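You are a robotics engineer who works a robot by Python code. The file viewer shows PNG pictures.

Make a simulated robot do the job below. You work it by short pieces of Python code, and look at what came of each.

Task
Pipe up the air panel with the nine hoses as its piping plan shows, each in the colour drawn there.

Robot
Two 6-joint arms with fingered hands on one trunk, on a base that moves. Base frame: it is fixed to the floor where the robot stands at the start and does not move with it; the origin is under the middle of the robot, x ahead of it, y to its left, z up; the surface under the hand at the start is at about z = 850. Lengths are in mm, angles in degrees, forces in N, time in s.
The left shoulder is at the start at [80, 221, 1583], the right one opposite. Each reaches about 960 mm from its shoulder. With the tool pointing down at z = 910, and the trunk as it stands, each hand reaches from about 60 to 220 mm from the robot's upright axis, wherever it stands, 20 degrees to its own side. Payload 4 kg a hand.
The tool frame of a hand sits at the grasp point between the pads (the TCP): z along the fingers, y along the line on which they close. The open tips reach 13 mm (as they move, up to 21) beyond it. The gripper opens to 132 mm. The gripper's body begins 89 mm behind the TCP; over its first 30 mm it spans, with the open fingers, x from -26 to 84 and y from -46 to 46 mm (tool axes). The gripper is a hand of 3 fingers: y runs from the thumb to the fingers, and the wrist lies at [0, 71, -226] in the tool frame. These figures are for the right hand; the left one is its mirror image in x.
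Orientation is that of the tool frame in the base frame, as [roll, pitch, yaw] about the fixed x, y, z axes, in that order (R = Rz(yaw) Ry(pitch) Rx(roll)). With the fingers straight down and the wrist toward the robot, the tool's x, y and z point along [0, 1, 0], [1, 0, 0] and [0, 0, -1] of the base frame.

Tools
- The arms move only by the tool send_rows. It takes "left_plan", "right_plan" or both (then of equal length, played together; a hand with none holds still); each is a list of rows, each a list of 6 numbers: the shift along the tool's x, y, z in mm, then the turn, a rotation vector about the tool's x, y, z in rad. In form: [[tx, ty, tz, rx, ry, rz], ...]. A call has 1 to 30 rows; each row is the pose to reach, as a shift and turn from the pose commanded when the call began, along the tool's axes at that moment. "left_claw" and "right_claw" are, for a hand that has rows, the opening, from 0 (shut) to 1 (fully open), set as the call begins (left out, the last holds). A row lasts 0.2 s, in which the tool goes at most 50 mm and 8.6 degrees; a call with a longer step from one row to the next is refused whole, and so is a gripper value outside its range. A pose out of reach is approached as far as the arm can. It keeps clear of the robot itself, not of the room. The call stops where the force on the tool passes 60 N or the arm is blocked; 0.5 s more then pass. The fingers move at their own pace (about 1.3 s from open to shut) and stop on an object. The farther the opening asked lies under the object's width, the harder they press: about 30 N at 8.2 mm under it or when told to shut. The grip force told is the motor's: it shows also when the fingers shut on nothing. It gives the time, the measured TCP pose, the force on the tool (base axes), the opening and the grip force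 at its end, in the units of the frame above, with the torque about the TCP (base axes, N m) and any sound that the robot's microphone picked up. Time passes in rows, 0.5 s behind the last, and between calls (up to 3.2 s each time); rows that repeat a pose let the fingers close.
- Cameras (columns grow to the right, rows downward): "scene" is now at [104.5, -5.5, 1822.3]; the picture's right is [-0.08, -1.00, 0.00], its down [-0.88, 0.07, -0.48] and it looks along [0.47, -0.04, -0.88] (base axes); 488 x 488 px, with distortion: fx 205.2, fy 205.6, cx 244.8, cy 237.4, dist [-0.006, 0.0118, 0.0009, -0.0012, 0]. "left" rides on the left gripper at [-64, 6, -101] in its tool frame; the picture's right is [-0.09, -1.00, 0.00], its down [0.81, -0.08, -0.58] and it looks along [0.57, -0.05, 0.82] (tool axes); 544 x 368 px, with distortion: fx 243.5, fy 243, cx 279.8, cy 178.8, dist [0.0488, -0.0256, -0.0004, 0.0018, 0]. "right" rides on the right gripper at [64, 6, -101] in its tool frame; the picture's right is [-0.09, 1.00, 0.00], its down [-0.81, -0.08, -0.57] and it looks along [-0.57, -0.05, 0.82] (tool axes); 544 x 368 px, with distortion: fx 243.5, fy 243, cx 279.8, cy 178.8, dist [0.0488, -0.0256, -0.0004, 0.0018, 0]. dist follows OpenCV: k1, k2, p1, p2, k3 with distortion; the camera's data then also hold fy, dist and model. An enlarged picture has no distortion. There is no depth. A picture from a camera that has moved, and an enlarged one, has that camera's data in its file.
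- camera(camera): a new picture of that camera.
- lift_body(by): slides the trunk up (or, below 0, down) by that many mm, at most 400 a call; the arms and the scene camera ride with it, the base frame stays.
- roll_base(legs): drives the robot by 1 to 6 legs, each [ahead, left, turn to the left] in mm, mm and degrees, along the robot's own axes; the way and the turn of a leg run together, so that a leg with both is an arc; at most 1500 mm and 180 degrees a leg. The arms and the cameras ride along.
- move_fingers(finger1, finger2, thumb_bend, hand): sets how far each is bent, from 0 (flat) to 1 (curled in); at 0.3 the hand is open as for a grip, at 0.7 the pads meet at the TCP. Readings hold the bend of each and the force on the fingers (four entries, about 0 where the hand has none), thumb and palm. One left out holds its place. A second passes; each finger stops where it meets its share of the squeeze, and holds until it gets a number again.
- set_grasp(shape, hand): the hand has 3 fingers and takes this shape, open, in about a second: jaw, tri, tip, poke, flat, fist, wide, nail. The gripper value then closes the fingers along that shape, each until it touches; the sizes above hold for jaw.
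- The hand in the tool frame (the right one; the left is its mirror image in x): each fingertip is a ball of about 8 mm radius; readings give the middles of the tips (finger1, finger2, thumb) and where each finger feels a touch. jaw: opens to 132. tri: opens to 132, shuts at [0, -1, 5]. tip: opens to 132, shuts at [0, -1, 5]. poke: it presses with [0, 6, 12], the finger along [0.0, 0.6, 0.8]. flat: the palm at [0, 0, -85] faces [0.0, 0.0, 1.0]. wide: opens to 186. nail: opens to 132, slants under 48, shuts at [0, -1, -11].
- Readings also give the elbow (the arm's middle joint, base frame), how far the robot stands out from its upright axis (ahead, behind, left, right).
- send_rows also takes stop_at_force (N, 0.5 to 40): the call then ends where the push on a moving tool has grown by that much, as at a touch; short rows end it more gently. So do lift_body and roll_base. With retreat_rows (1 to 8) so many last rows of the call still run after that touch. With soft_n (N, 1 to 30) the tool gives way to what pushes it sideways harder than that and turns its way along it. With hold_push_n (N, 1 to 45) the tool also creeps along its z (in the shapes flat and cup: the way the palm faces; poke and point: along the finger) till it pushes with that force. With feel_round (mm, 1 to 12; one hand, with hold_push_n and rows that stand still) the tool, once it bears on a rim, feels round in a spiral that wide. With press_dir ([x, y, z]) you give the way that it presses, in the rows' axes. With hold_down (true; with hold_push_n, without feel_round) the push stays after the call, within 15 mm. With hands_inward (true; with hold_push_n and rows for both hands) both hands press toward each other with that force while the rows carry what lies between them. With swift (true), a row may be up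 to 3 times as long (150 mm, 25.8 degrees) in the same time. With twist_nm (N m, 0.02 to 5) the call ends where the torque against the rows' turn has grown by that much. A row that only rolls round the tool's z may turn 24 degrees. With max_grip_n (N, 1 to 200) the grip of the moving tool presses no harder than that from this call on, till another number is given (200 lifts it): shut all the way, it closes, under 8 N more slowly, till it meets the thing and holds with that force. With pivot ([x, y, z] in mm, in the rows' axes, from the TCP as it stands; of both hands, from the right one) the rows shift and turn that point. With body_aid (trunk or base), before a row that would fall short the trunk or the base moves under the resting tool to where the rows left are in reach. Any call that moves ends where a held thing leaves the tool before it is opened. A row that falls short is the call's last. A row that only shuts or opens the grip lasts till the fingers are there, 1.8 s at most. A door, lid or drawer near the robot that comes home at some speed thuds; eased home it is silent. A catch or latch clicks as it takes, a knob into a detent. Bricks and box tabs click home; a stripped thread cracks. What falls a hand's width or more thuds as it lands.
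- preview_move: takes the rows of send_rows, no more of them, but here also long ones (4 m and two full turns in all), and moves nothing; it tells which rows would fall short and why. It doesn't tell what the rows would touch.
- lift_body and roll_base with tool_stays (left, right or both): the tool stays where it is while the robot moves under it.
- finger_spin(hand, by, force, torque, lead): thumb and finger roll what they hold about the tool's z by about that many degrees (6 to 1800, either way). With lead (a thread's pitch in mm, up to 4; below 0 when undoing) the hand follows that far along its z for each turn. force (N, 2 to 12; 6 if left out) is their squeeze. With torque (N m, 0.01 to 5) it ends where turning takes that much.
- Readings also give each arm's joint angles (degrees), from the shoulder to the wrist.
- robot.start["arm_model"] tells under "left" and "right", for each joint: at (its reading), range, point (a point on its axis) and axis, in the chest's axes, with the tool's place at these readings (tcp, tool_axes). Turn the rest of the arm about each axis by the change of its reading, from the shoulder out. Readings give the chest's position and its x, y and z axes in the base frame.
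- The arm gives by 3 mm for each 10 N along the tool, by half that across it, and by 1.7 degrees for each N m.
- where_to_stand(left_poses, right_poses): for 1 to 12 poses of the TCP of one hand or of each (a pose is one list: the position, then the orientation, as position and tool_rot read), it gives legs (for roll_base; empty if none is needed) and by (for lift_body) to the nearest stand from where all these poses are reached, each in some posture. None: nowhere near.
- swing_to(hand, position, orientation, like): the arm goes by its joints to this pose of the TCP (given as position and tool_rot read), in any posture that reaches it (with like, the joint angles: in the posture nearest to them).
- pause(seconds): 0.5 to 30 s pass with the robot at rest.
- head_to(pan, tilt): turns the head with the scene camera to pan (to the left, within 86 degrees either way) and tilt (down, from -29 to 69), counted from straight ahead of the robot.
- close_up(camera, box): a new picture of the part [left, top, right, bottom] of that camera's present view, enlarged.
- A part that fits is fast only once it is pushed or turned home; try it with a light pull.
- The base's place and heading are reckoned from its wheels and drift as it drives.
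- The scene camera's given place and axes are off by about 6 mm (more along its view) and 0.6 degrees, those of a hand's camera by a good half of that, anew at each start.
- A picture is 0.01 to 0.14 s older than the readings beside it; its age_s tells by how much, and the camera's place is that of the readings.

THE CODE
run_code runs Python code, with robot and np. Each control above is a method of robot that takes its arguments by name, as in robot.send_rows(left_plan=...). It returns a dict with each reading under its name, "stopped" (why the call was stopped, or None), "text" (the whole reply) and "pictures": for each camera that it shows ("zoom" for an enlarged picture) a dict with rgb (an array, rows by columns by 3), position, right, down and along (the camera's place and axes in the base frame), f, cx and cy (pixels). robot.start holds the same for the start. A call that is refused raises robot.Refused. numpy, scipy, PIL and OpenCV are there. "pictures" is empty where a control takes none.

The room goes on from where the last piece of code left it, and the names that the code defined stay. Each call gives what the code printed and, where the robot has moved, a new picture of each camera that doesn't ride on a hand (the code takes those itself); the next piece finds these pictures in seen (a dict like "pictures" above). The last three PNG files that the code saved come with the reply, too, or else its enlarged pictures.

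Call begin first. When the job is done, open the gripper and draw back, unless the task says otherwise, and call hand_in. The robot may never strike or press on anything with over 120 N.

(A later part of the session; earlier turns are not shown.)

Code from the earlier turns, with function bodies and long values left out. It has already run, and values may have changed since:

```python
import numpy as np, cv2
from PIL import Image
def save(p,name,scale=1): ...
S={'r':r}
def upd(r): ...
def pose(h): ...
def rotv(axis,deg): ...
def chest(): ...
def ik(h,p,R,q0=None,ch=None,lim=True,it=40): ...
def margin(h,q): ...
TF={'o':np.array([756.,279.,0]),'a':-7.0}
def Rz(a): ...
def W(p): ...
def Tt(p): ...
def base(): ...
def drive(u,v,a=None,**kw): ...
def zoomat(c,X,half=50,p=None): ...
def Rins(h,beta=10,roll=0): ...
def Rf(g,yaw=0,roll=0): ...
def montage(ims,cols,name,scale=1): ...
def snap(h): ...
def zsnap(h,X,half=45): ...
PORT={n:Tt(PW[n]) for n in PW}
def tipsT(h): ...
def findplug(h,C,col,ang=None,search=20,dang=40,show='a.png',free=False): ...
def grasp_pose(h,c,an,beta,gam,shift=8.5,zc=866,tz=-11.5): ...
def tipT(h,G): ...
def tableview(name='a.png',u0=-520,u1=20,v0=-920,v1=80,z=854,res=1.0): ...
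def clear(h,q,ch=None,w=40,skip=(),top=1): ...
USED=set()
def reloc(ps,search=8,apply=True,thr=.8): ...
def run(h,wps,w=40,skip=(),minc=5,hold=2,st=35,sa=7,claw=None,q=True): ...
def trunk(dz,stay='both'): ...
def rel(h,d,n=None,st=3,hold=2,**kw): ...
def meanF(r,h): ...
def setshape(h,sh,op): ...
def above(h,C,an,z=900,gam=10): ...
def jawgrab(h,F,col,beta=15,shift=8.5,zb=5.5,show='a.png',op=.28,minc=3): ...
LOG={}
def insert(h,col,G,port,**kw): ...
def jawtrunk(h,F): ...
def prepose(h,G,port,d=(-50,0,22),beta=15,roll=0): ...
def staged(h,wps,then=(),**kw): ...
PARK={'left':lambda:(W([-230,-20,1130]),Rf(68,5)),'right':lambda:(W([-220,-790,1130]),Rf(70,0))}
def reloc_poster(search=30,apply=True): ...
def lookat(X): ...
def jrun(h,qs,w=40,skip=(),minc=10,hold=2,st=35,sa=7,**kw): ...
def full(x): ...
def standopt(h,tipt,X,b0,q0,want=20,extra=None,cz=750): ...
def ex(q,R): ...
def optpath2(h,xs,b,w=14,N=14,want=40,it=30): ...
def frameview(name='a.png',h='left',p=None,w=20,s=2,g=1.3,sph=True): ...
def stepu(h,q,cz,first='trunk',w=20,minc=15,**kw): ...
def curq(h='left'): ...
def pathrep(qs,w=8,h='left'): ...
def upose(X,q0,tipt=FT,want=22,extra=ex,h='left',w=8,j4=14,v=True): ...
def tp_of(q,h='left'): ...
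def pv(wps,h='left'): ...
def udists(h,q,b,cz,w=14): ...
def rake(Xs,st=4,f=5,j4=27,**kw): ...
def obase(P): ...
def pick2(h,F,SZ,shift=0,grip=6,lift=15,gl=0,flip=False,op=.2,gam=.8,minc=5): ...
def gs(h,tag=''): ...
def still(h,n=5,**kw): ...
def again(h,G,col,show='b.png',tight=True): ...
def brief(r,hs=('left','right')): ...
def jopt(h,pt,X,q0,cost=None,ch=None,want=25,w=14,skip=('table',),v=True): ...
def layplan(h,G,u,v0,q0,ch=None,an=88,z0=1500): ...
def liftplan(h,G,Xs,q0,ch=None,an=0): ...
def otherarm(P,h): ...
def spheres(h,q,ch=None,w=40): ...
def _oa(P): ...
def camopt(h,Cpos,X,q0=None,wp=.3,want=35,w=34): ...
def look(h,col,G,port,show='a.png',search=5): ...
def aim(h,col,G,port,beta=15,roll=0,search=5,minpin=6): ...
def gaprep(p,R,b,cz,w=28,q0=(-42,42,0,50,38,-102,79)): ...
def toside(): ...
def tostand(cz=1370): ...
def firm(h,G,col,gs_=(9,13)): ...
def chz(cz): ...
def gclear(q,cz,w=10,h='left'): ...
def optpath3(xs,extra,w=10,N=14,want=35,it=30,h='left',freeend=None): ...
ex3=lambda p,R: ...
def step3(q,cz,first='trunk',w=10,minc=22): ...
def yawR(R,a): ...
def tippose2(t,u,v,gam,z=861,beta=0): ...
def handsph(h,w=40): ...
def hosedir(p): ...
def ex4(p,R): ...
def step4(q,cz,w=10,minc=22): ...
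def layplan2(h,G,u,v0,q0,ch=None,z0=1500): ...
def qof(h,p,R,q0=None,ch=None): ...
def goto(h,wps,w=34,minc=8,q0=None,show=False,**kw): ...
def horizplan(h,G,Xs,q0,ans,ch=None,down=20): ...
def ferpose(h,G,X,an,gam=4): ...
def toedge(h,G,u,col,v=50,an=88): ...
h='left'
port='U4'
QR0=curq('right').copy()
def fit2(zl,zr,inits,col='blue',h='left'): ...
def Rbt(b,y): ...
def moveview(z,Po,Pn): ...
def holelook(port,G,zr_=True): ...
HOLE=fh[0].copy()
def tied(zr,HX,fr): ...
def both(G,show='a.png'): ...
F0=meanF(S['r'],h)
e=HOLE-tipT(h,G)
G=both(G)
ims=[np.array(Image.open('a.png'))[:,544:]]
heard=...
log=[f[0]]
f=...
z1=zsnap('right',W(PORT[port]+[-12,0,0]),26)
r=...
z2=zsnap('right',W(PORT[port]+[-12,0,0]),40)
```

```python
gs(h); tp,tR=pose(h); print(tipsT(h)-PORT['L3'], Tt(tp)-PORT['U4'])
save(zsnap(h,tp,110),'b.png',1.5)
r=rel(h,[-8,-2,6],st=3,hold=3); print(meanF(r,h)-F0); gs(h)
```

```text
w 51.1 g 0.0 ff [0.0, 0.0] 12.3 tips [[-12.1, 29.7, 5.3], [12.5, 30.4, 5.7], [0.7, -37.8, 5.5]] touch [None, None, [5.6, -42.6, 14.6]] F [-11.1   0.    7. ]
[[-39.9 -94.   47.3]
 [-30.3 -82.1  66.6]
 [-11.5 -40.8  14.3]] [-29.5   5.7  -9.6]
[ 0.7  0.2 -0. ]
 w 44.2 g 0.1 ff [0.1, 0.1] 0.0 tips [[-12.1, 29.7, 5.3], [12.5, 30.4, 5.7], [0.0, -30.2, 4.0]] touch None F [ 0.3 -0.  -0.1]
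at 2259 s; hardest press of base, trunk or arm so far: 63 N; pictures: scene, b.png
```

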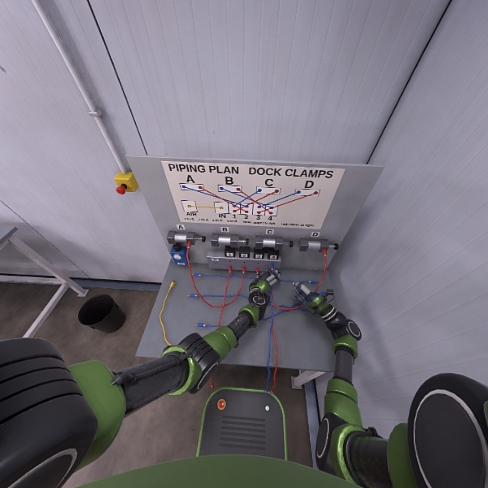

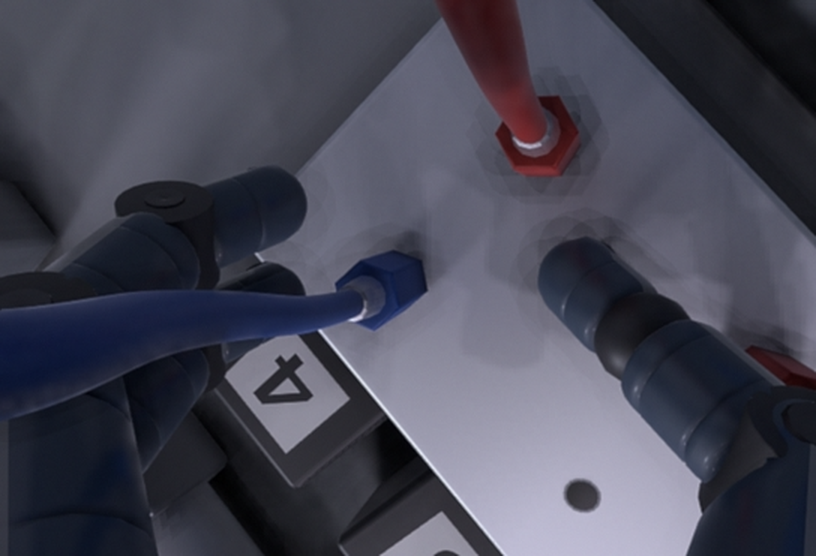

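```python
p=snap('right'); save(p,'a.png',1.8); save(zoomat('scene',W([-200,-530,980]),42),'b.png',1.5)
tp,tR=pose(h); print('cam',Tt(tp+tR@np.array([-64,6,-101])))
```

```text
cam [-190.6 -526.4  911.1]
at 2260 s; hardest press of base, trunk or arm so far: 63 N; pictures: a.png, b.png
```

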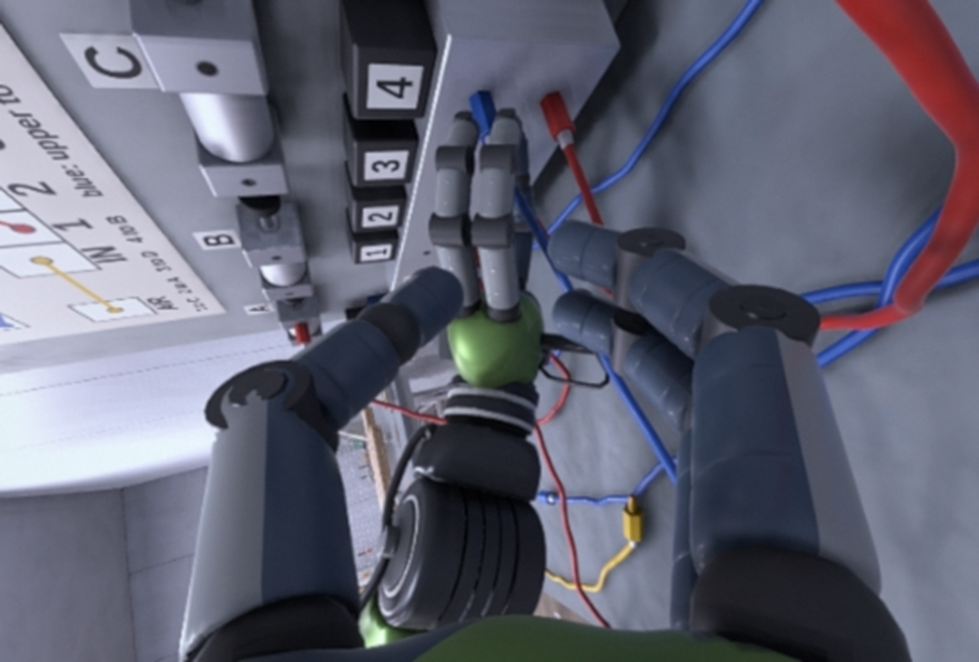

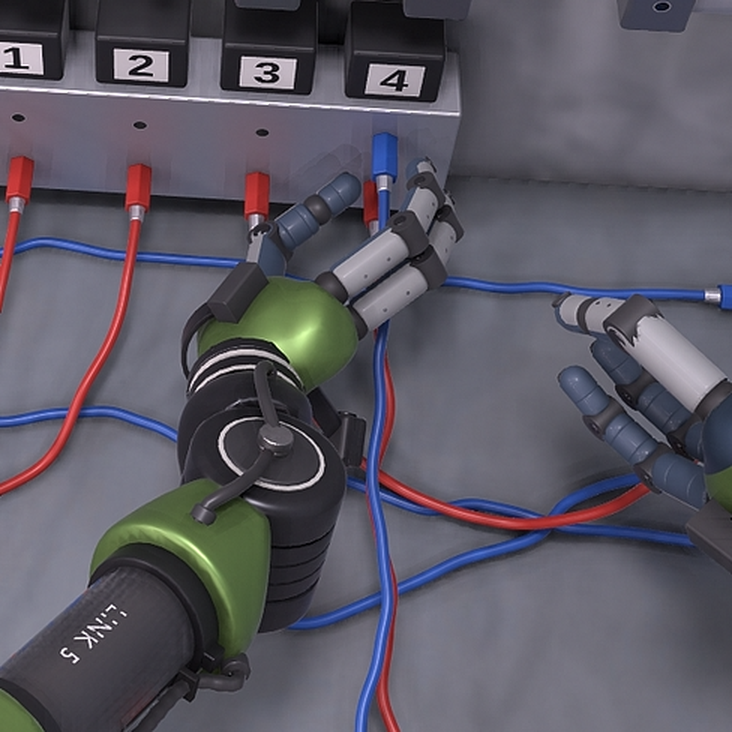

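```python
r=rel(h,[-20,18,45],st=8,stop_at_force=4); print(r['stopped'])
r=rel(h,[-60,30,50],st=12,stop_at_force=4); print(r['stopped'])
zr=zsnap('right',W(PORT['U4']+[-12,0,-20]),40); save(zr,'b.png',1.2); LOG['U4']=('blue',4.1)
jrun('right',[QR0],w=34)
staged(h,[(W([-260,-260,1110]),Rf(55,-35)@rotv([0,0,1],15)),PARK[h]()]); trunk(1582-chest()[0][2]); tableview(u0=-600,v1=130);
```

```text
None
None
jrun right 24 (42, 'wallR', 'wrist')
right T [-234.9 -787.6 1108.6] F [-0.3  0.1 -1.2] w 25.8 g 0.0 q [ 29 -19   0 126  14 -80 -28]
staged [1559. 1559.] [18, 18]
at 2277 s; hardest press of base, trunk or arm so far: 63 N; pictures: scene, b.png, a.png
```

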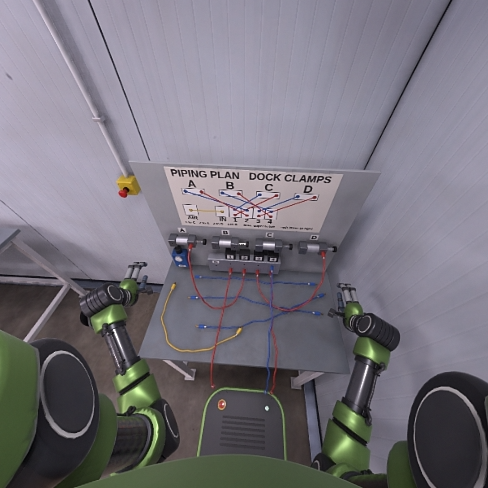

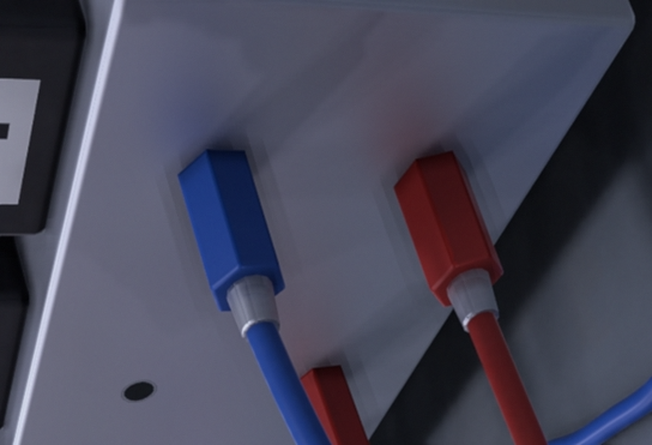

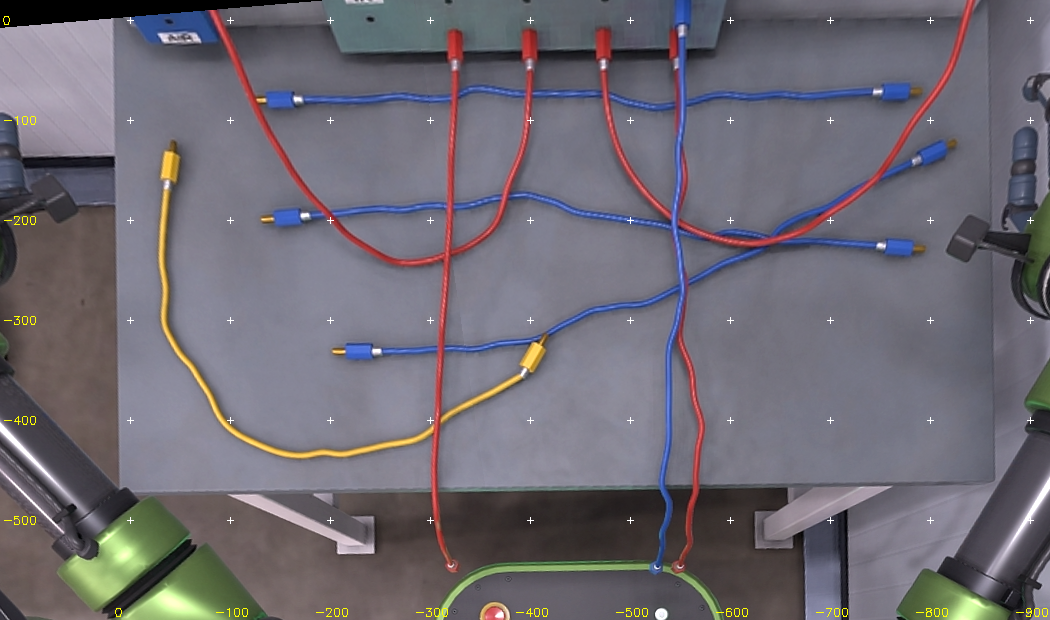

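```python
lookat([0,-400,1100]); reloc_poster()
def scanbase(h,C,an,bs,czs=(1582,1540,1500)):
    c,Cc=chest(); b=base()
    for bu,bv in bs:
      for cz in czs:
        ch=(np.r_[c[:2]+(Rz(TF['a'])@np.array([bu-b[0],bv-b[1],0]))[:2],cz],Cc); gp,gR=grasp_pose(h,C,an,0,.8,shift=0,zc=866)
        q,e=ik(h,gp-[0,0,8],gR,q0=curq(h),ch=ch,lim=False); q2,e2=ik(h,gp+[0,0,18],gR,q0=curq(h),ch=ch,lim=False)
        print(bu,bv,cz,np.round(q),round(e,1),round(margin(h,q)),'| up',round(q2[5]),round(margin(h,q2)),clear(h,q,ch,w=26,skip=('table','apron')))
scanbase('left',[-327,-226],90,[(-745,-400),(-790,-400),(-830,-400)],(1582,1540))
save(zoomat('scene',W([-215,-640,856]),22),'b.png',1.3)
```

```text
poster n 14 shift [-1.9, 2.13, 0.83] med 0.07
-745 -400 1582 [  -7.    9.    0.   62.    5. -110.    7.] 0.0 5 | up -115 0 (166, 'legFL', 'finger')
-745 -400 1540 [  -7.    7.    0.   73.    5. -118.    8.] 0.0 -3 | up -123 -8 (166, 'legFL', 'finger')
-790 -400 1582 [  -6.   18.    0.   49.    4. -107.    6.] 0.0 8 | up -113 2 (166, 'legFL', 'finger')
-790 -400 1540 [  -6.   15.    0.   62.    4. -116.    7.] 0.0 -1 | up -121 -6 (166, 'legFL', 'finger')
-830 -400 1582 [  -6.   29.    0.   31.    4. -100.    5.] 0.0 15 | up -108 7 (166, 'legFL', 'finger')
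-830 -400 1540 [  -6.   23.    0.   50.    4. -112.    6.] 0.0 3 | up -118 -3 (166, 'legFL', 'finger')
at 2278 s; hardest press of base, trunk or arm so far: 63 N; pictures: scene, b.png
```

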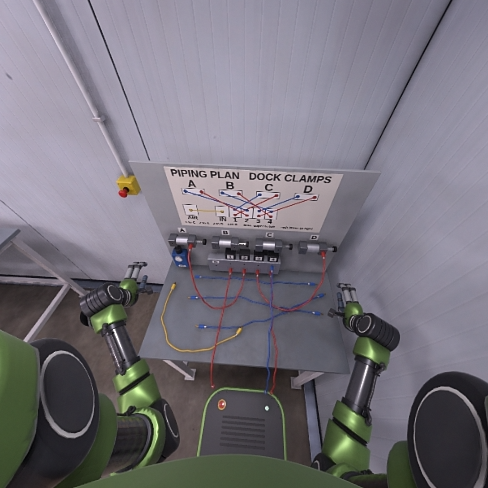

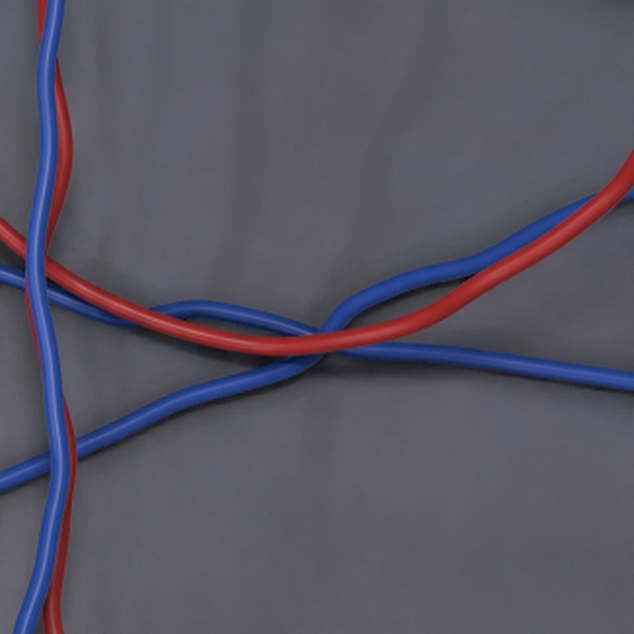

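```python
h='left'; col='blue'; C=[-327,-226]; an=90
drive(-832,-400,tool_stays='right'); lookat([0,-400,1100]); reloc_poster()
setshape(h,'nail',.25)
goto(h,[above(h,[-340,-150],an,z=990,gam=32),above(h,C,an,z=902,gam=11)],show=True)
F=findplug(h,C,col,an); F['col']=col
```

```text
base [-831.  -397.8   -0.1] None [616.0, 290.0, 471.0, 437.0]
poster n 14 shift [1.62, -0.89, 0.01] med 0.09
[   5.   -5.    0.  104.   -1. -107.   -5.] [[-314.0, -38.0, 1077.0], [-322.0, -100.0, 1028.0]]
[  -6.   12.    0.   70.    3. -111.    7.] [[-333.0, -175.0, 954.0], [-328.0, -201.0, 924.0]]
jrun left 13 (48, 'table', 'finger')
left T [-327.6 -225.9  900.7] F [ 1.  -0.2  0.3] w 33.0 g 0.0 q [  -6   12    0   70    3 -111    7]
plug blue coarse 0.78 [-326.5 -228.2  856.6] rpy [-0.7  0.8 89.1] n 107 34 med 0.03
at 2290 s; hardest press of base, trunk or arm so far: 63 N; pictures: scene, a.png
```

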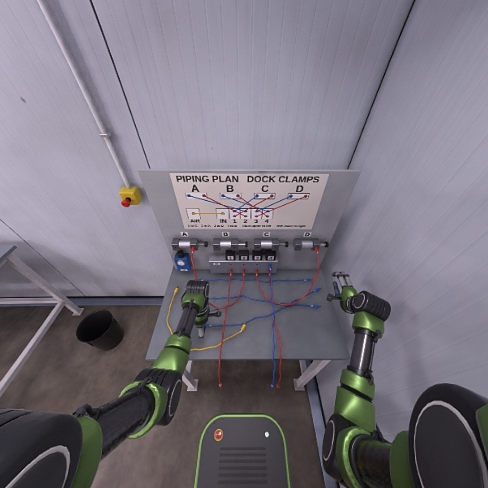

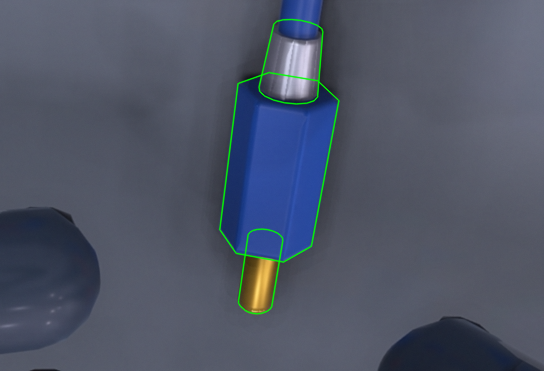

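```python
G=pick2(h,F,850,shift=0,minc=8); G=firm(h,G,col)
goto(h,[ferpose(h,G,[-327,-180,888],90,10),ferpose(h,G,[-325,-90,890],90,12)],w=10,st=12,stop_at_force=3,minc=3); gs(h); tableview('b.png',u0=-560,v1=130);
```

```text
down: tips z [860.5 859.9 861.3] mid err [ 0.3 -1.6]
shut w 11.3 g 5.2 ff [2.3, 2.2] 5.1 tips [[-12.8, 13.9, -10.7], [12.1, 13.5, -11.0], [0.2, -14.6, -11.3]] touch [[-11.0, 7.9, -8.1], [11.5, 8.5, -8.1], [0.2, -8.1, -7.3]] F [-0.2 -0.7  2.4]
lift w 8.1 g 6.2 ff [2.8, 2.2] 4.4 tips [[-12.7, 12.6, -11.1], [11.8, 11.9, -11.5], [0.4, -11.7, -13.3]] touch [[-10.3, 7.0, -4.0], [11.6, 7.0, -3.8], [-0.3, -6.5, -9.2]] F [0.  0.2 0.1]
inhand c [ 2.2 -1.  -3.3] beta -0.0 yaw 0.2 roll 2 n 54 26 med 0.02 sd [0.4 0.2 0.6 2.4 0.6 0.3]
g9 w 7.1 g 8.4 ff [3.6, 4.0] 7.1 tips [[-11.7, 12.2, -9.6], [11.8, 11.9, -11.5], [0.4, -11.7, -13.3]] touch [[-9.4, 6.2, -3.3], [10.5, 5.9, -4.6], [0.7, -6.8, -9.4]] F [ 0.   0.2 -0.3]
g13 w 7.0 g 13.0 ff [6.0, 6.2] 11.7 tips [[-11.7, 12.2, -9.6], [11.8, 11.9, -11.5], [0.3, -11.4, -13.2]] touch [[-10.1, 5.5, -4.2], [9.7, 5.6, -4.1], [-0.6, -6.5, -9.3]] F [ 0.  -0.3 -0.3]
inhand c [ 2.  -1.2 -3.5] beta -0.5 yaw 0.1 roll 5 n 53 med 0.03
wait w 6.6 g 13.0 ff [5.8, 6.4] 11.7 tips [[-12.2, 12.9, -11.2], [11.8, 11.9, -11.5], [0.0, -12.0, -12.1]] touch [[-9.9, 6.1, -3.4], [9.2, 6.1, -3.8], [0.0, -6.1, -8.7]] F [ 0.1  0.1 -0.3]
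inhand c [ 2.1 -1.4 -3.2] beta -0.5 yaw 0.0 roll 1 n 57 med 0.03
jrun left 15 (18, 'table', 'tip')
left T [-322.2  -69.9  887.3] F [-0.1 -0.1 -0.3] w 6.8 g 13.1 q [  14   15    0   64   -6 -106  -14]
 w 6.8 g 13.1 ff [5.8, 6.7] 12.0 tips [[-12.1, 10.5, -11.4], [11.8, 11.9, -11.5], [0.0, -12.0, -12.1]] touch [[-10.1, 6.1, -4.4], [9.0, 5.9, -4.3], [0.1, -7.1, -8.9]] F [-0.1 -0.  -0.1]
at 2313 s; hardest press of base, trunk or arm so far: 63 N; pictures: scene, a.png, b.png
```

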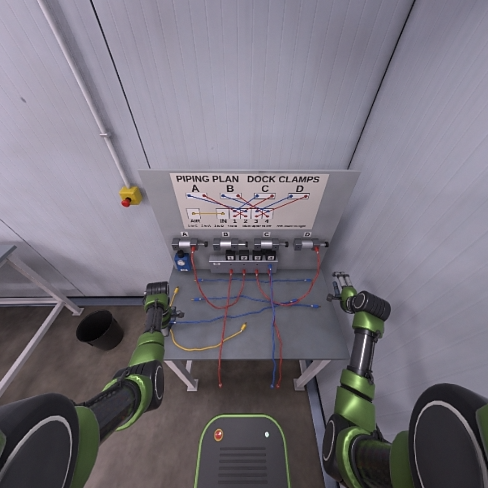

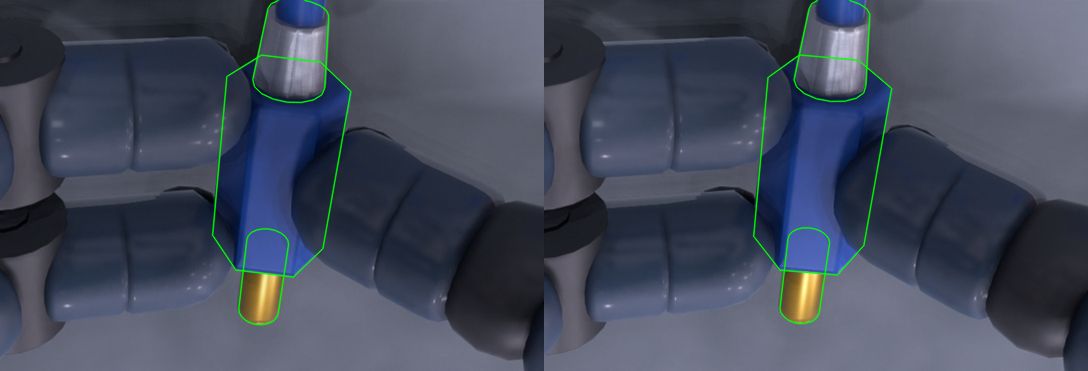

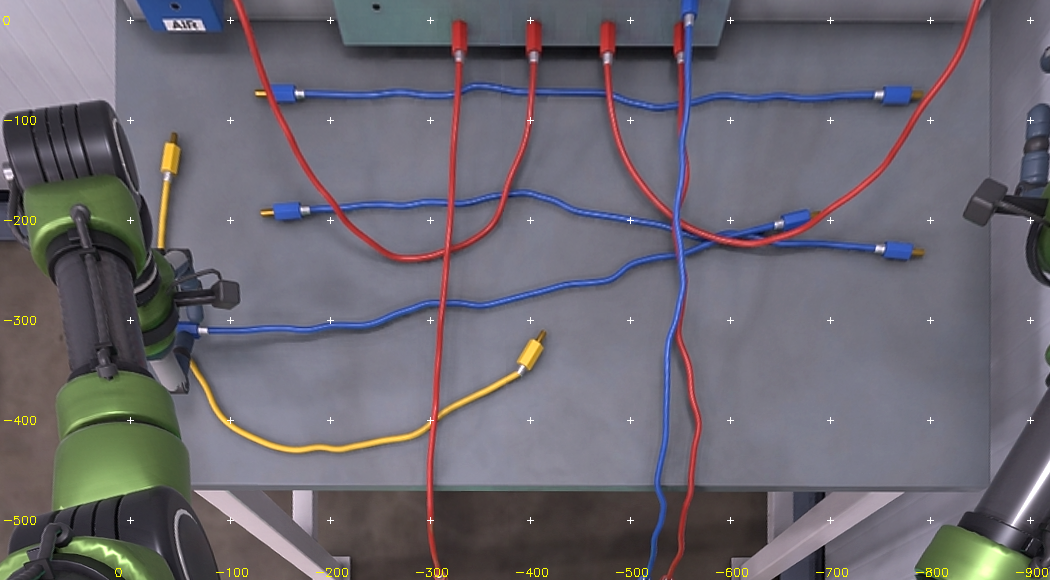

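```python
goto(h,[ferpose(h,G,[-315,-20,888],89,14),ferpose(h,G,[-305,48,880],87,16)],w=10,st=12,stop_at_force=3,minc=3); gs(h); tableview('b.png',u0=-560,v1=130);
```

```text
jrun left 13 (29, 'table', 'finger')
left T [-301.8   69.1  877. ] F [-1.   0.4  0. ] w 6.8 g 12.7 q [ 29  27   0  44 -12 -92 -29]
 w 6.8 g 12.7 ff [5.8, 6.6] 12.0 tips [[-12.1, 10.5, -11.4], [11.8, 11.9, -11.5], [0.0, -12.0, -12.1]] touch [[-10.1, 6.2, -3.4], [9.5, 6.0, -4.1], [0.1, -6.8, -9.8]] F [-0.2 -0.4 -0.1]
at 2319 s; hardest press of base, trunk or arm so far: 63 N; pictures: scene, b.png
```

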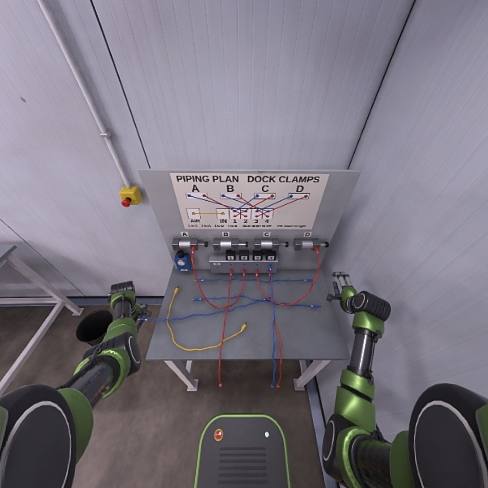

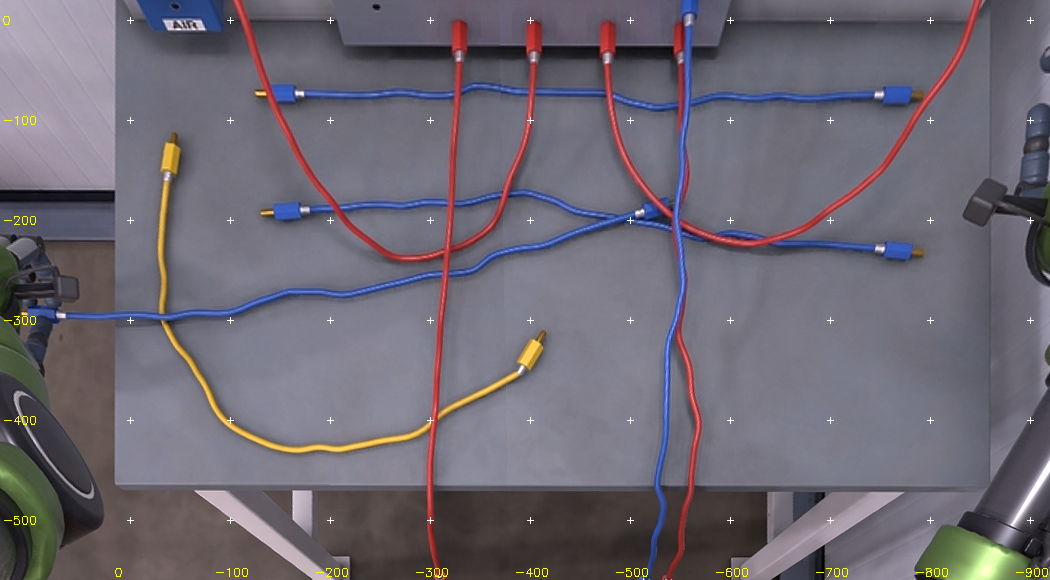

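```python
trunk(-35); F=toedge(h,G,-305,col,v=52,an=87); a1=np.array(Image.open('a.png')); Image.fromarray(a1).save('b.png')
jawtrunk(h,F); G=jawgrab(h,F,col,zb=5.4,beta=13)
```

```text
free plug [-312.2   70.3  828.2] an 100.2 pitch 28.8 n 194 54 med 0.06 tri [0.8, 0.8] offs [array([0. , 0.3, 1.3])]
[ 0.9  0.3 -0.3] [0.1 0.5 0.9] [(15, -25), (34, -25), (45, -25), (42, -25)]
[ 0.4 -0.1 -0.9] [0.9 0.3 0.3] [None, (11, 27), (-4, 27), (-17, 27)]
[-0.6 -0.2 -0.8] [ 0.8 -0.2 -0.6] [None, None, None, None]
[-1.   0.1  0. ] [-0.1 -0.5 -0.9] [None, None, None, None]
trunk to (np.float64(14.690036923340466), np.int64(1522))
refit d [-0.7 -0.   1.6] n 83 med 0.05
w 9.5 g 29.7 [[-11.7, 9.9, 5.0], [11.5, 12.5, 4.4], [-0.5, -11.4, 3.0]] [13.0, 14.7, 0.0, 0.0, 29.1, 0.0]
inhand c [8.3 0.6 6. ] beta 15.3 yaw -1.7 roll 33 n 48 16 med 0.04 sd [0.8 0.6 0.4 1.8 0.4 0.5]
at 2341 s; hardest press of base, trunk or arm so far: 63 N; pictures: scene, b.png, a.png
```

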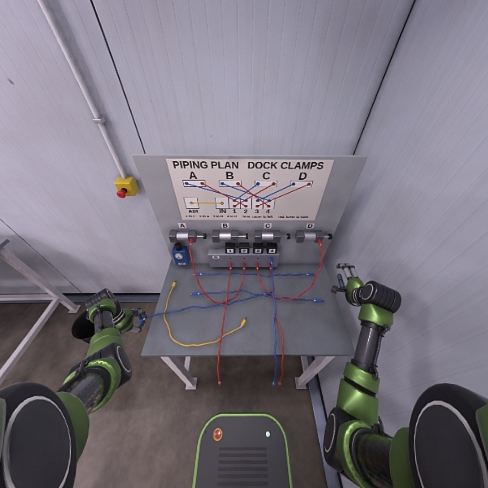

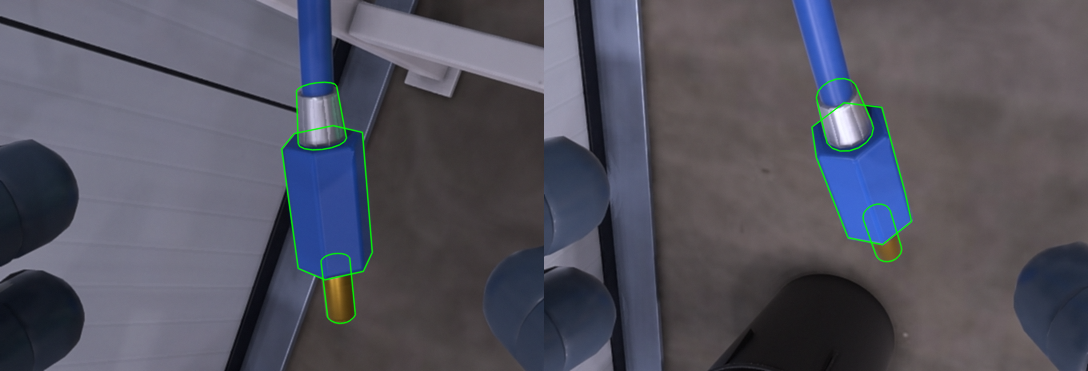

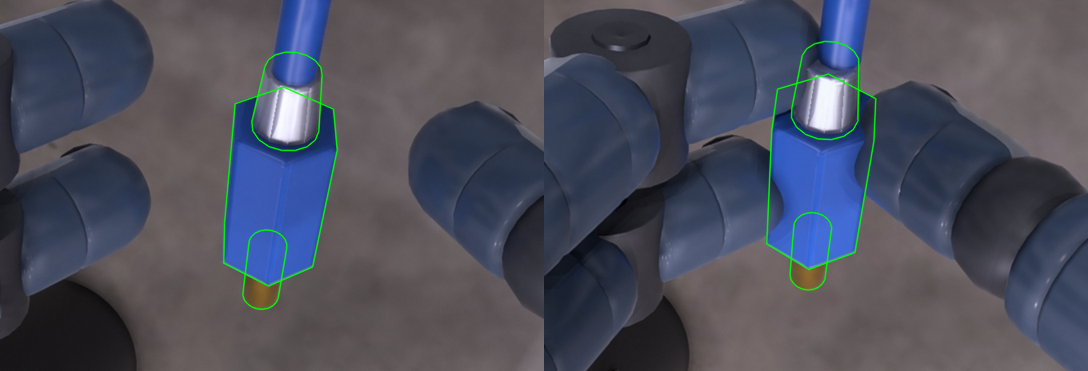

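```python
tp,tR=pose(h); run(h,[(tp+[0,10,60],tR)],w=14,st=20)
trunk(1582-chest()[0][2])
qs=liftplan(h,G,[(-320,160,910),(-330,250,930),(-335,320,950)],curq(h),an=80)
jrun(h,qs,w=14,st=35); gs(h); tableview(u0=-560,v1=230); G=again(h,G,col,None)
```

```text
q [ 41.  19.   0.  60. -11. -84. -31.] pt [-320.  160.  910.] z [0.5, 0.17, -0.85] x [-0.12, 0.99, 0.12] (190, 'apron', 'cam')
q [ 49.  22.   0.  58. -11. -72. -36.] pt [-330.  250.  930.] z [0.6, 0.28, -0.75] x [-0.16, 0.96, 0.22] (242, 'apron', 'cam')
q [ 54.  29.   0.  49. -10. -65. -39.] pt [-335.  320.  950.] z [0.64, 0.33, -0.7] x [-0.2, 0.94, 0.26] (275, 'arm', 'up')
jrun left 11 (71, 'table', 'finger')
left T [-338.8  335.   954.8] F [ 0.1  0.9 -1.5] w 9.7 g 29.9 q [ 54  28   0  50 -10 -65 -40]
 w 9.7 g 29.9 ff [13.2, 15.3] 30.1 tips [[-11.7, 9.9, 5.0], [11.5, 12.5, 4.4], [0.1, -10.8, 2.6]] touch [[-11.1, 6.0, 3.5], [11.3, 8.8, 4.4], [0.2, -5.9, 2.7]] F [ 0.1  0.4 -0.7]
inhand c [8.9 0.6 6.9] beta 16.4 yaw -2.1 roll 33 n 46 med 0.06
at 2347 s; hardest press of base, trunk or arm so far: 63 N; pictures: scene, a.png
```

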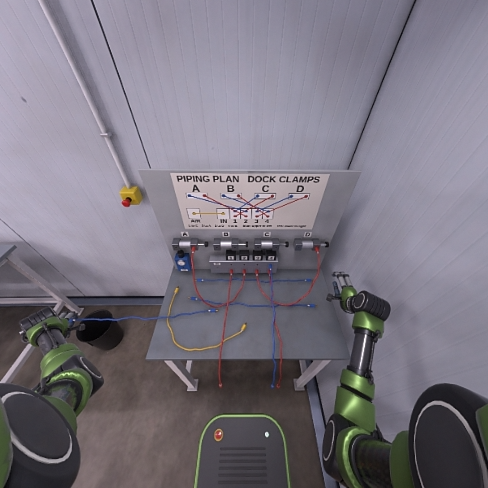

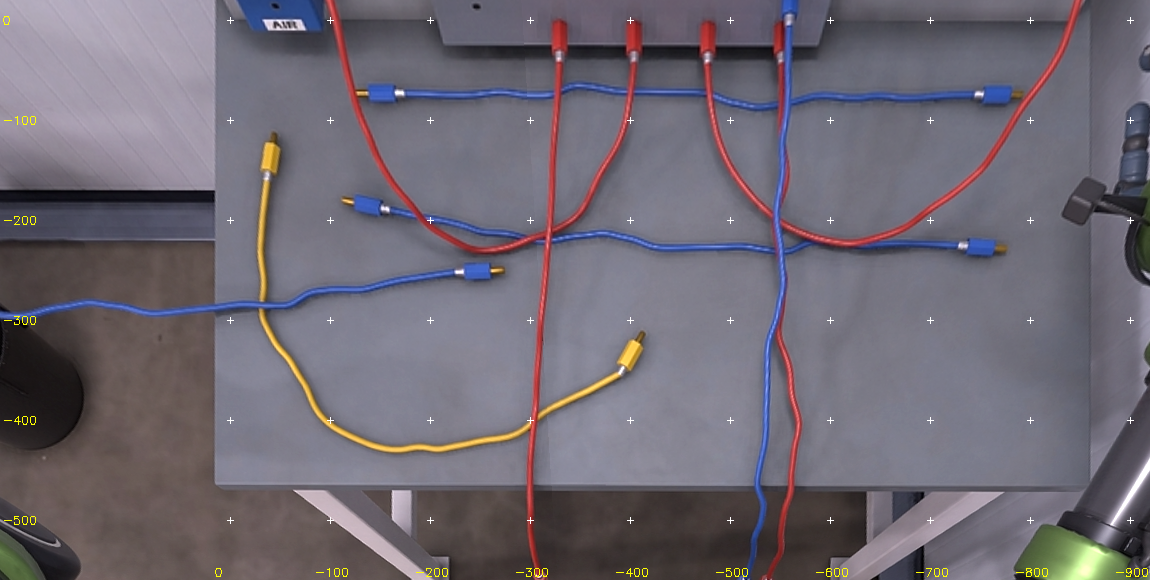

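```python
qs=liftplan(h,G,[(-330,290,1050),(-320,190,1220)],curq(h),an=70)
qs+=liftplan(h,G,[(-320,20,1360)],qs[-1],an=35); qs+=liftplan(h,G,[(-320,-150,1440),(-340,-230,1530)],qs[-1],an=0)
jrun(h,qs,w=14,st=35); gs(h); G=again(h,G,col,None); tableview(u0=-560,v1=230);
```

```text
q [ 54.  22.   0.  75.  -4. -83. -51.] pt [-330.  290. 1050.] z [0.71, 0.21, -0.67] x [-0.07, 0.97, 0.24] (275, 'arm', 'up')
q [  50.   16.    0.  111.    5. -107.  -47.] pt [-320.  190. 1220.] z [0.83, 0.14, -0.54] x [-0.04, 0.98, 0.2] (275, 'arm', 'up')
q [  44.    7.    0.  139.   21. -107.  -51.] pt [-320.   20. 1360.] z [0.97, -0.14, -0.2] x [0.21, 0.9, 0.37] (275, 'arm', 'up')
q [  35.   11.    0.  139.   51. -107.  -51.] pt [-320. -150. 1440.] z [0.72, -0.69, 0.07] x [0.64, 0.7, 0.33] (275, 'arm', 'up')
q [  27.   19.    0.  139.   69. -107.  -37.] pt [-340. -230. 1530.] z [0.5, -0.83, 0.27] x [0.8, 0.55, 0.22] (275, 'arm', 'up')
jrun left 27 (268, 'table', 'cam')
left T [-328.  -222.9 1532.6] F [ 0.3  0.7 -0.2] w 9.9 g 29.7 q [  28   19    0  139   69 -107  -37]
 w 9.9 g 29.7 ff [11.4, 15.5] 30.1 tips [[-11.7, 9.9, 5.0], [11.5, 12.5, 4.4], [0.1, -10.8, 2.6]] touch [[-10.2, 5.0, 2.7], [11.2, 8.3, 5.5], [0.3, -5.7, 3.1]] F [-0.3 -0.9 -0.2]
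inhand c [8.7 0.9 6.8] beta 18.6 yaw -1.6 roll 31 n 44 med 0.05
at 2357 s; hardest press of base, trunk or arm so far: 63 N; pictures: scene, a.png
```

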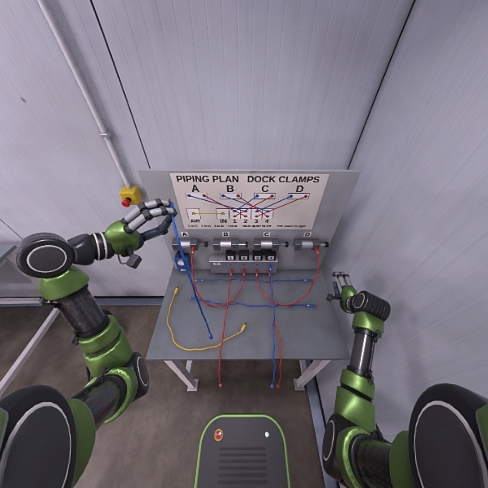

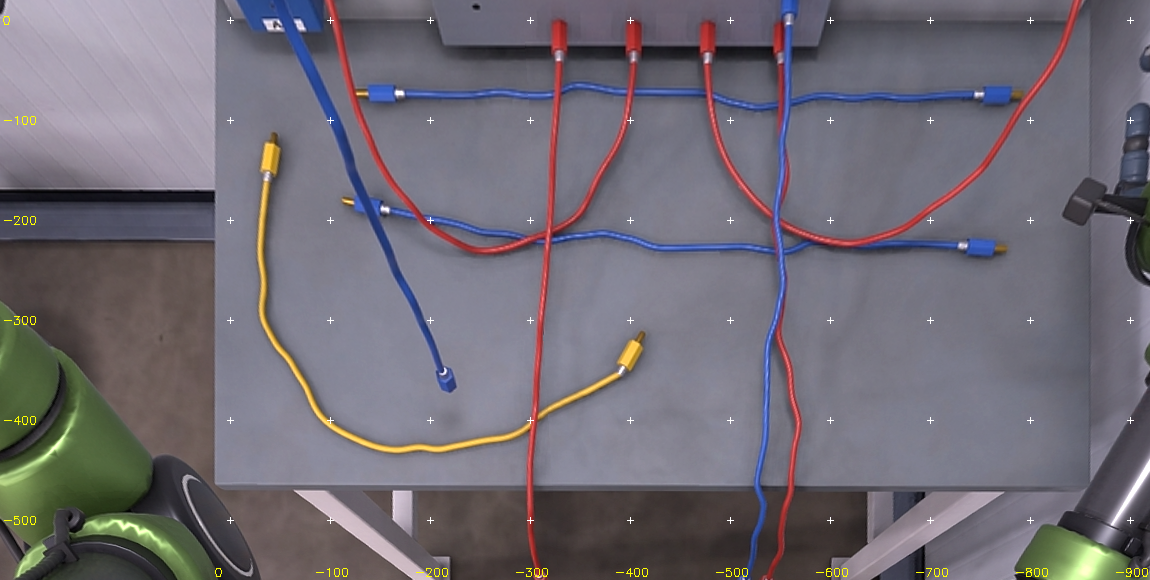

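```python
still(h,4,left_claw=0,max_grip_n=16); gs(h); G=again(h,G,col,None)
drive(-950,-410,tool_stays='right'); vt=-440
qs=liftplan(h,G,[(-520,-380,1510),(-530,vt,1400),(-530,vt,1250),(-530,vt,1030),(-420,vt,1000),(-330,vt,1000)],curq(h))
jrun(h,qs[:4],w=14); gs(h); G=again(h,G,col,'b.png'); tableview(u0=-660,v1=130);
```

```text
w 8.9 g 16.3 ff [6.9, 8.6] 17.0 tips [[-11.7, 9.9, 5.0], [11.5, 12.5, 4.4], [-0.5, -12.4, 2.5]] touch [[-9.7, 5.2, 4.7], [11.0, 7.6, 4.9], [0.0, -6.0, 3.4]] F [-0.4  0.  -0.1]
inhand c [9.2 0.8 7.8] beta 18.0 yaw -1.0 roll 31 n 47 med 0.05
base [-946.7 -415.1   -0.4] None [732.0, 290.0, 427.0, 421.0]
q [   8.   13.    0.  139.   76. -107.  -34.] pt [-520. -380. 1510.] z [0.15, -0.94, 0.32] x [0.98, 0.18, 0.08] (281, 'arm', 'up')
q [  -4.    2.    0.  139.   56. -107.  -38.] pt [-530. -440. 1400.] z [0.22, -0.97, 0.1] x [0.98, 0.22, -0.02] (278, 'arm', 'tip')
q [ -17.   -8.    0.  139.   20. -107.  -39.] pt [-530. -440. 1250.] z [0.41, -0.84, -0.35] x [0.91, 0.42, 0.07] (230, 'arm', 'tip')
q [-28. -11.   0. 113.  -1. -90. -39.] pt [-530. -440. 1030.] z [0.38, -0.64, -0.66] x [0.91, 0.39, 0.14] (212, 'apron', 'finger')
q [-24.   1.   0.  95.  -6. -81. -41.] pt [-420. -440. 1000.] z [0.47, -0.59, -0.65] x [0.87, 0.42, 0.25] (163, 'apron', 'finger')
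q [-20.  13.   0.  79.  -6. -76. -44.] pt [-330. -440. 1000.] z [0.5, -0.58, -0.64] x [0.86, 0.43, 0.28] (163, 'apron', 'finger')
jrun left 21 (169, 'table', 'finger')
left T [-520.3 -436.  1032. ] F [-0.3  0.   0.3] w 8.5 g 16.3 q [-28 -11   0 112  -2 -90 -39]
 w 8.5 g 16.3 ff [6.8, 8.6] 16.7 tips [[-12.0, 9.6, 6.4], [11.5, 12.5, 4.4], [-0.5, -12.4, 2.5]] touch [[-10.1, 5.9, 3.0], [11.4, 8.1, 5.0], [-0.3, -6.4, 2.8]] F [-0.5 -0.1 -0.5]
inhand c [9.3 0.8 7.5] beta 17.3 yaw -1.3 roll 31 n 47 med 0.07
at 2374 s; hardest press of base, trunk or arm so far: 63 N; pictures: scene, b.png, a.png
```

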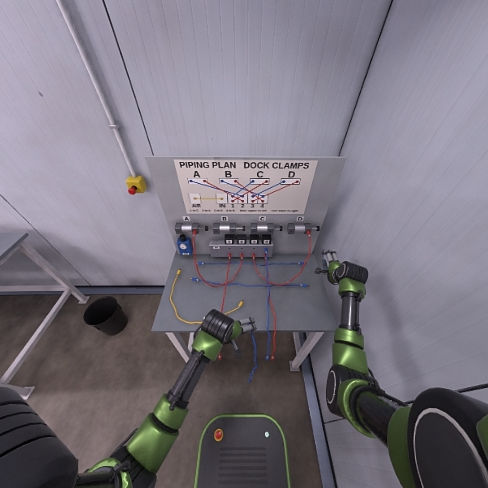

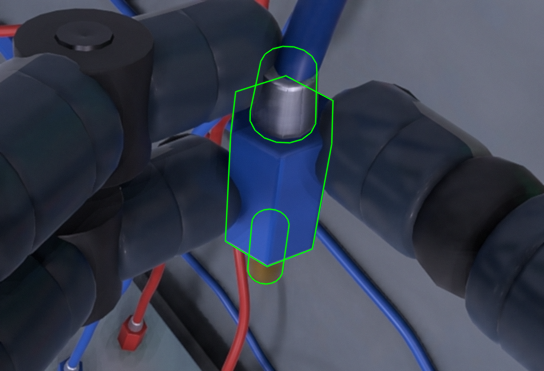

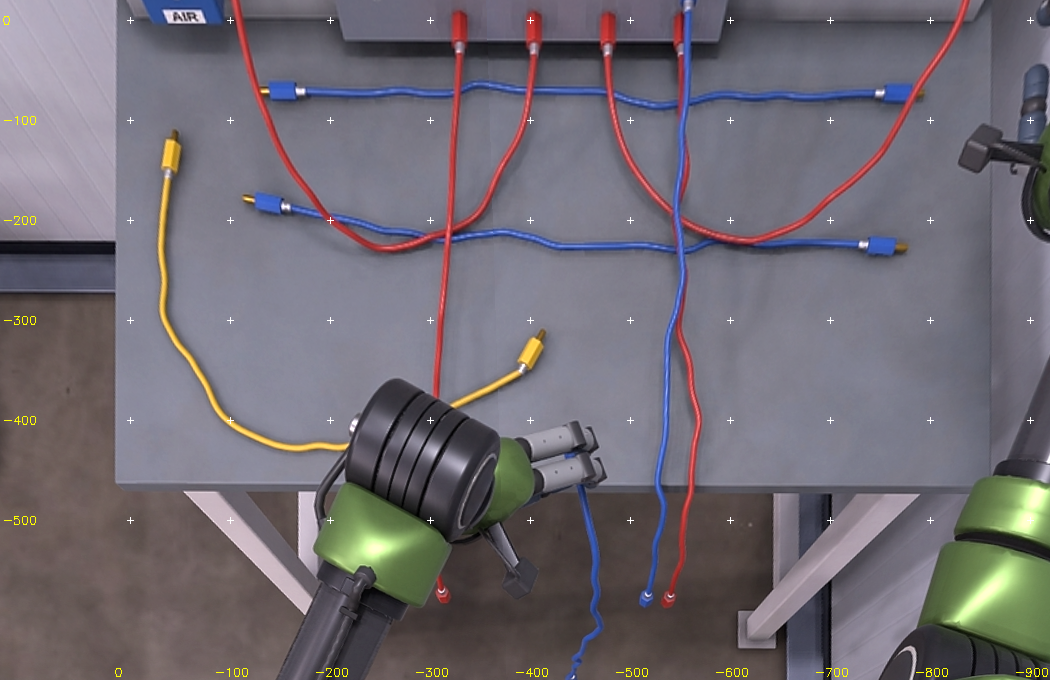

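```python
qs=liftplan(h,G,[(-500,-405,1025),(-420,-405,1000),(-330,-415,1000)],curq(h)); jrun(h,qs,w=14)
drive(-725,-425,tool_stays='both'); lookat([0,-400,1100]); reloc_poster(); gs(h)
G=again(h,G,col,None); port='U3'; RO=-10; BE=np.degrees(np.arcsin(G['Rt'][2,0])); v=PORT[port][1]
pp=prepose(h,G,port,roll=RO,beta=BE); fin=prepose(h,G,port,(18,0,0),roll=RO,beta=BE)
staged(h,[(W([-210,v+20,1010]),Rins(h,30,RO)),pp],then=[fin],w=14,st=22,hold=3); reloc([snap(h)])
still(h,4,left_claw=0,max_grip_n=26); gs(h); G=again(h,G,col,None)
G=aim(h,col,G,port,roll=RO,beta=BE)
```

```text
q [-24. -11.   0. 111.  -6. -87. -43.] pt [-500. -405. 1025.] z [0.45, -0.59, -0.67] x [0.88, 0.4, 0.24] (196, 'apron', 'finger')
q [-20.  -0.   0.  97.  -7. -81. -45.] pt [-420. -405. 1000.] z [0.48, -0.57, -0.67] x [0.87, 0.41, 0.27] (162, 'apron', 'finger')
q [-17.  13.   0.  80.  -7. -76. -47.] pt [-330. -415. 1000.] z [0.49, -0.57, -0.66] x [0.86, 0.42, 0.29] (162, 'apron', 'finger')
jrun left 8 (125, 'table', 'finger')
left T [-318.2 -406.5 1004.7] F [ 0.5 -0.2  0.9] w 8.6 g 15.8 q [-17  12   0  81  -6 -77 -47]
base [-730.  -421.3   -1. ] None [510.0, 290.0, 333.0, 418.0]
poster n 14 shift [-1.46, -3.34, -0.26] med 0.06
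 w 8.6 g 16.1 ff [6.7, 8.6] 17.0 tips [[-12.4, 9.2, 5.4], [11.5, 12.5, 4.4], [-0.5, -12.4, 2.5]] touch [[-10.2, 5.2, 3.2], [10.8, 8.3, 5.5], [-0.4, -6.4, 2.9]] F [-0.2 -0.4 -0.2]
inhand c [9.5 0.6 7.8] beta 20.4 yaw -1.1 roll 28 n 43 med 0.04
staged [1580. 1580. 1580.] [17, 17, 7]
reloc: too few 1
 w 8.8 g 26.3 ff [9.7, 12.4] 24.0 tips [[-11.9, 9.6, 4.7], [11.5, 12.5, 4.4], [0.4, -10.9, 1.9]] touch [[-10.2, 5.5, 2.1], [11.2, 7.0, 5.0], [-0.1, -5.9, 2.1]] F [-0.6  0.2 -0.8]
inhand c [9.2 0.9 7.5] beta 22.8 yaw -2.3 roll 29 n 40 med 0.03
inhand c [9.1 0.9 7.3] beta 23.2 yaw -2.4 roll 30 n 39 10 med 0.03 sd [1.  0.3 0.6 1.8 0.5 0.4]
  tip-port [-14.3   0.9   0.1] dir [ 0.1 -0.5] hole (array([ 0. , -1.1,  1. ]), np.float64(3.69), 59, 0.03)
inhand c [8.6 0.9 7. ] beta 21.9 yaw -2.3 roll 30 n 42 12 med 0.04 sd [1.3 0.6 0.4 2.1 0.4 0.5]
  tip-port [-8.9 -0.8  0.9] dir [0.3 1.4] hole (array([ 0. , -0. ,  0.5]), np.float64(3.74), 42, 0.02)
err [ 8.9  0.8 -0.4]
at 2396 s; hardest press of base, trunk or arm so far: 63 N; pictures: scene, a.png
```

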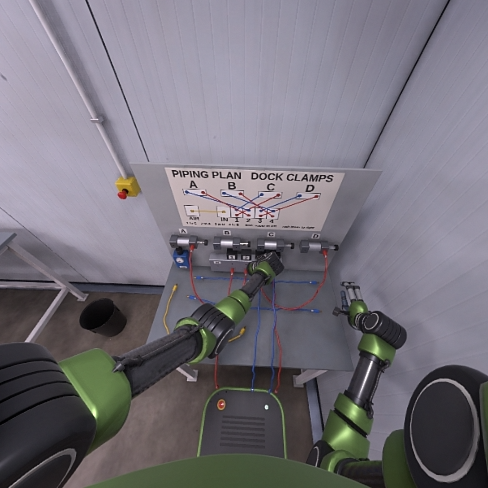

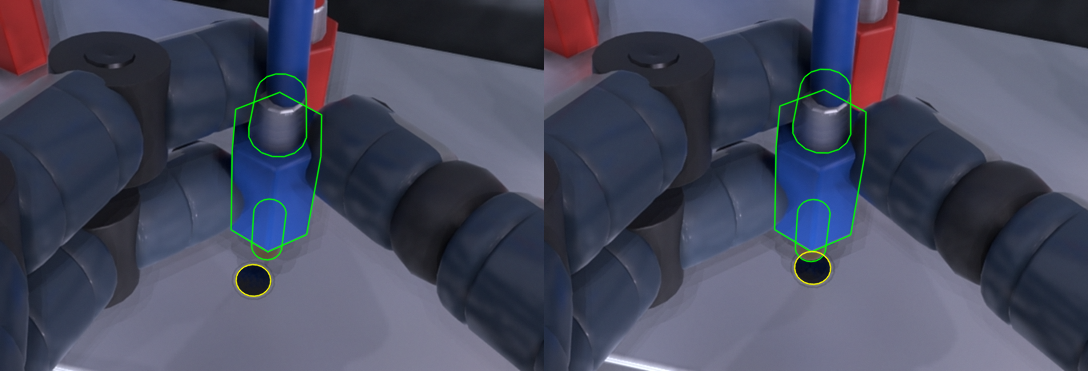

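```python
def push(h,col,G,port):
    e=G['err']; hX=G['hole']; F0=meanF(S['r'],h); heard=[]
    def step(d,**kw):
        r=rel(h,d,**kw); f=meanF(r,h)-F0
        if 'heard' in r['text']: heard.extend(l for l in r['text'].split('\n') if 'heard' in l)
        if 'out of reach' in r['text'] or 'left the tool' in r['text']: print(r['text']); raise RuntimeError('push trouble')
        return f,(tipT(h,G)-hX)[0]
    step([e[0]-4,e[1],e[2]])
    f,d=step([10,0,0],st=1,hold=0,stop_at_force=3); log=[(d,f)]
    for i in range(14):
        f,d=step([2.2 if d>3 else 1.5,0,0],hold=3); log.append((d,f))
        if any('snap' in s for s in heard) or f[0]<-26: break
        if (f[0]<-4.5 and d<2) or (f[0]<-7 and d<3.5) or np.hypot(f[1],f[2])>8: break
    print(' push',' '.join('%.1f:%.0f,%.0f,%.0f'%(d,*f) for d,f in log),heard); S['F0']=F0
    return any('snap' in s for s in heard),F0,f
insert(h,col,G,port)
```

```text
push 4.1:-0,-0,1 5.1:-4,2,1 8.4:-5,1,1 7.9:-5,0,1 9.2:-9,0,2 10.5:-13,1,2 10.9:-15,1,3 11.6:-19,2,4 16.6:-18,2,4 ['heard: snap']
 pull [-5.  -1.6  3.4] depth 14.1 ['hardest press of base, trunk or arm so far: 63 N', 'stops so far: 1']
 seated U3 [-12.3   0.1   0.3] n 65
at 2417 s; hardest press of base, trunk or arm so far: 63 N; pictures: scene, b.png
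```

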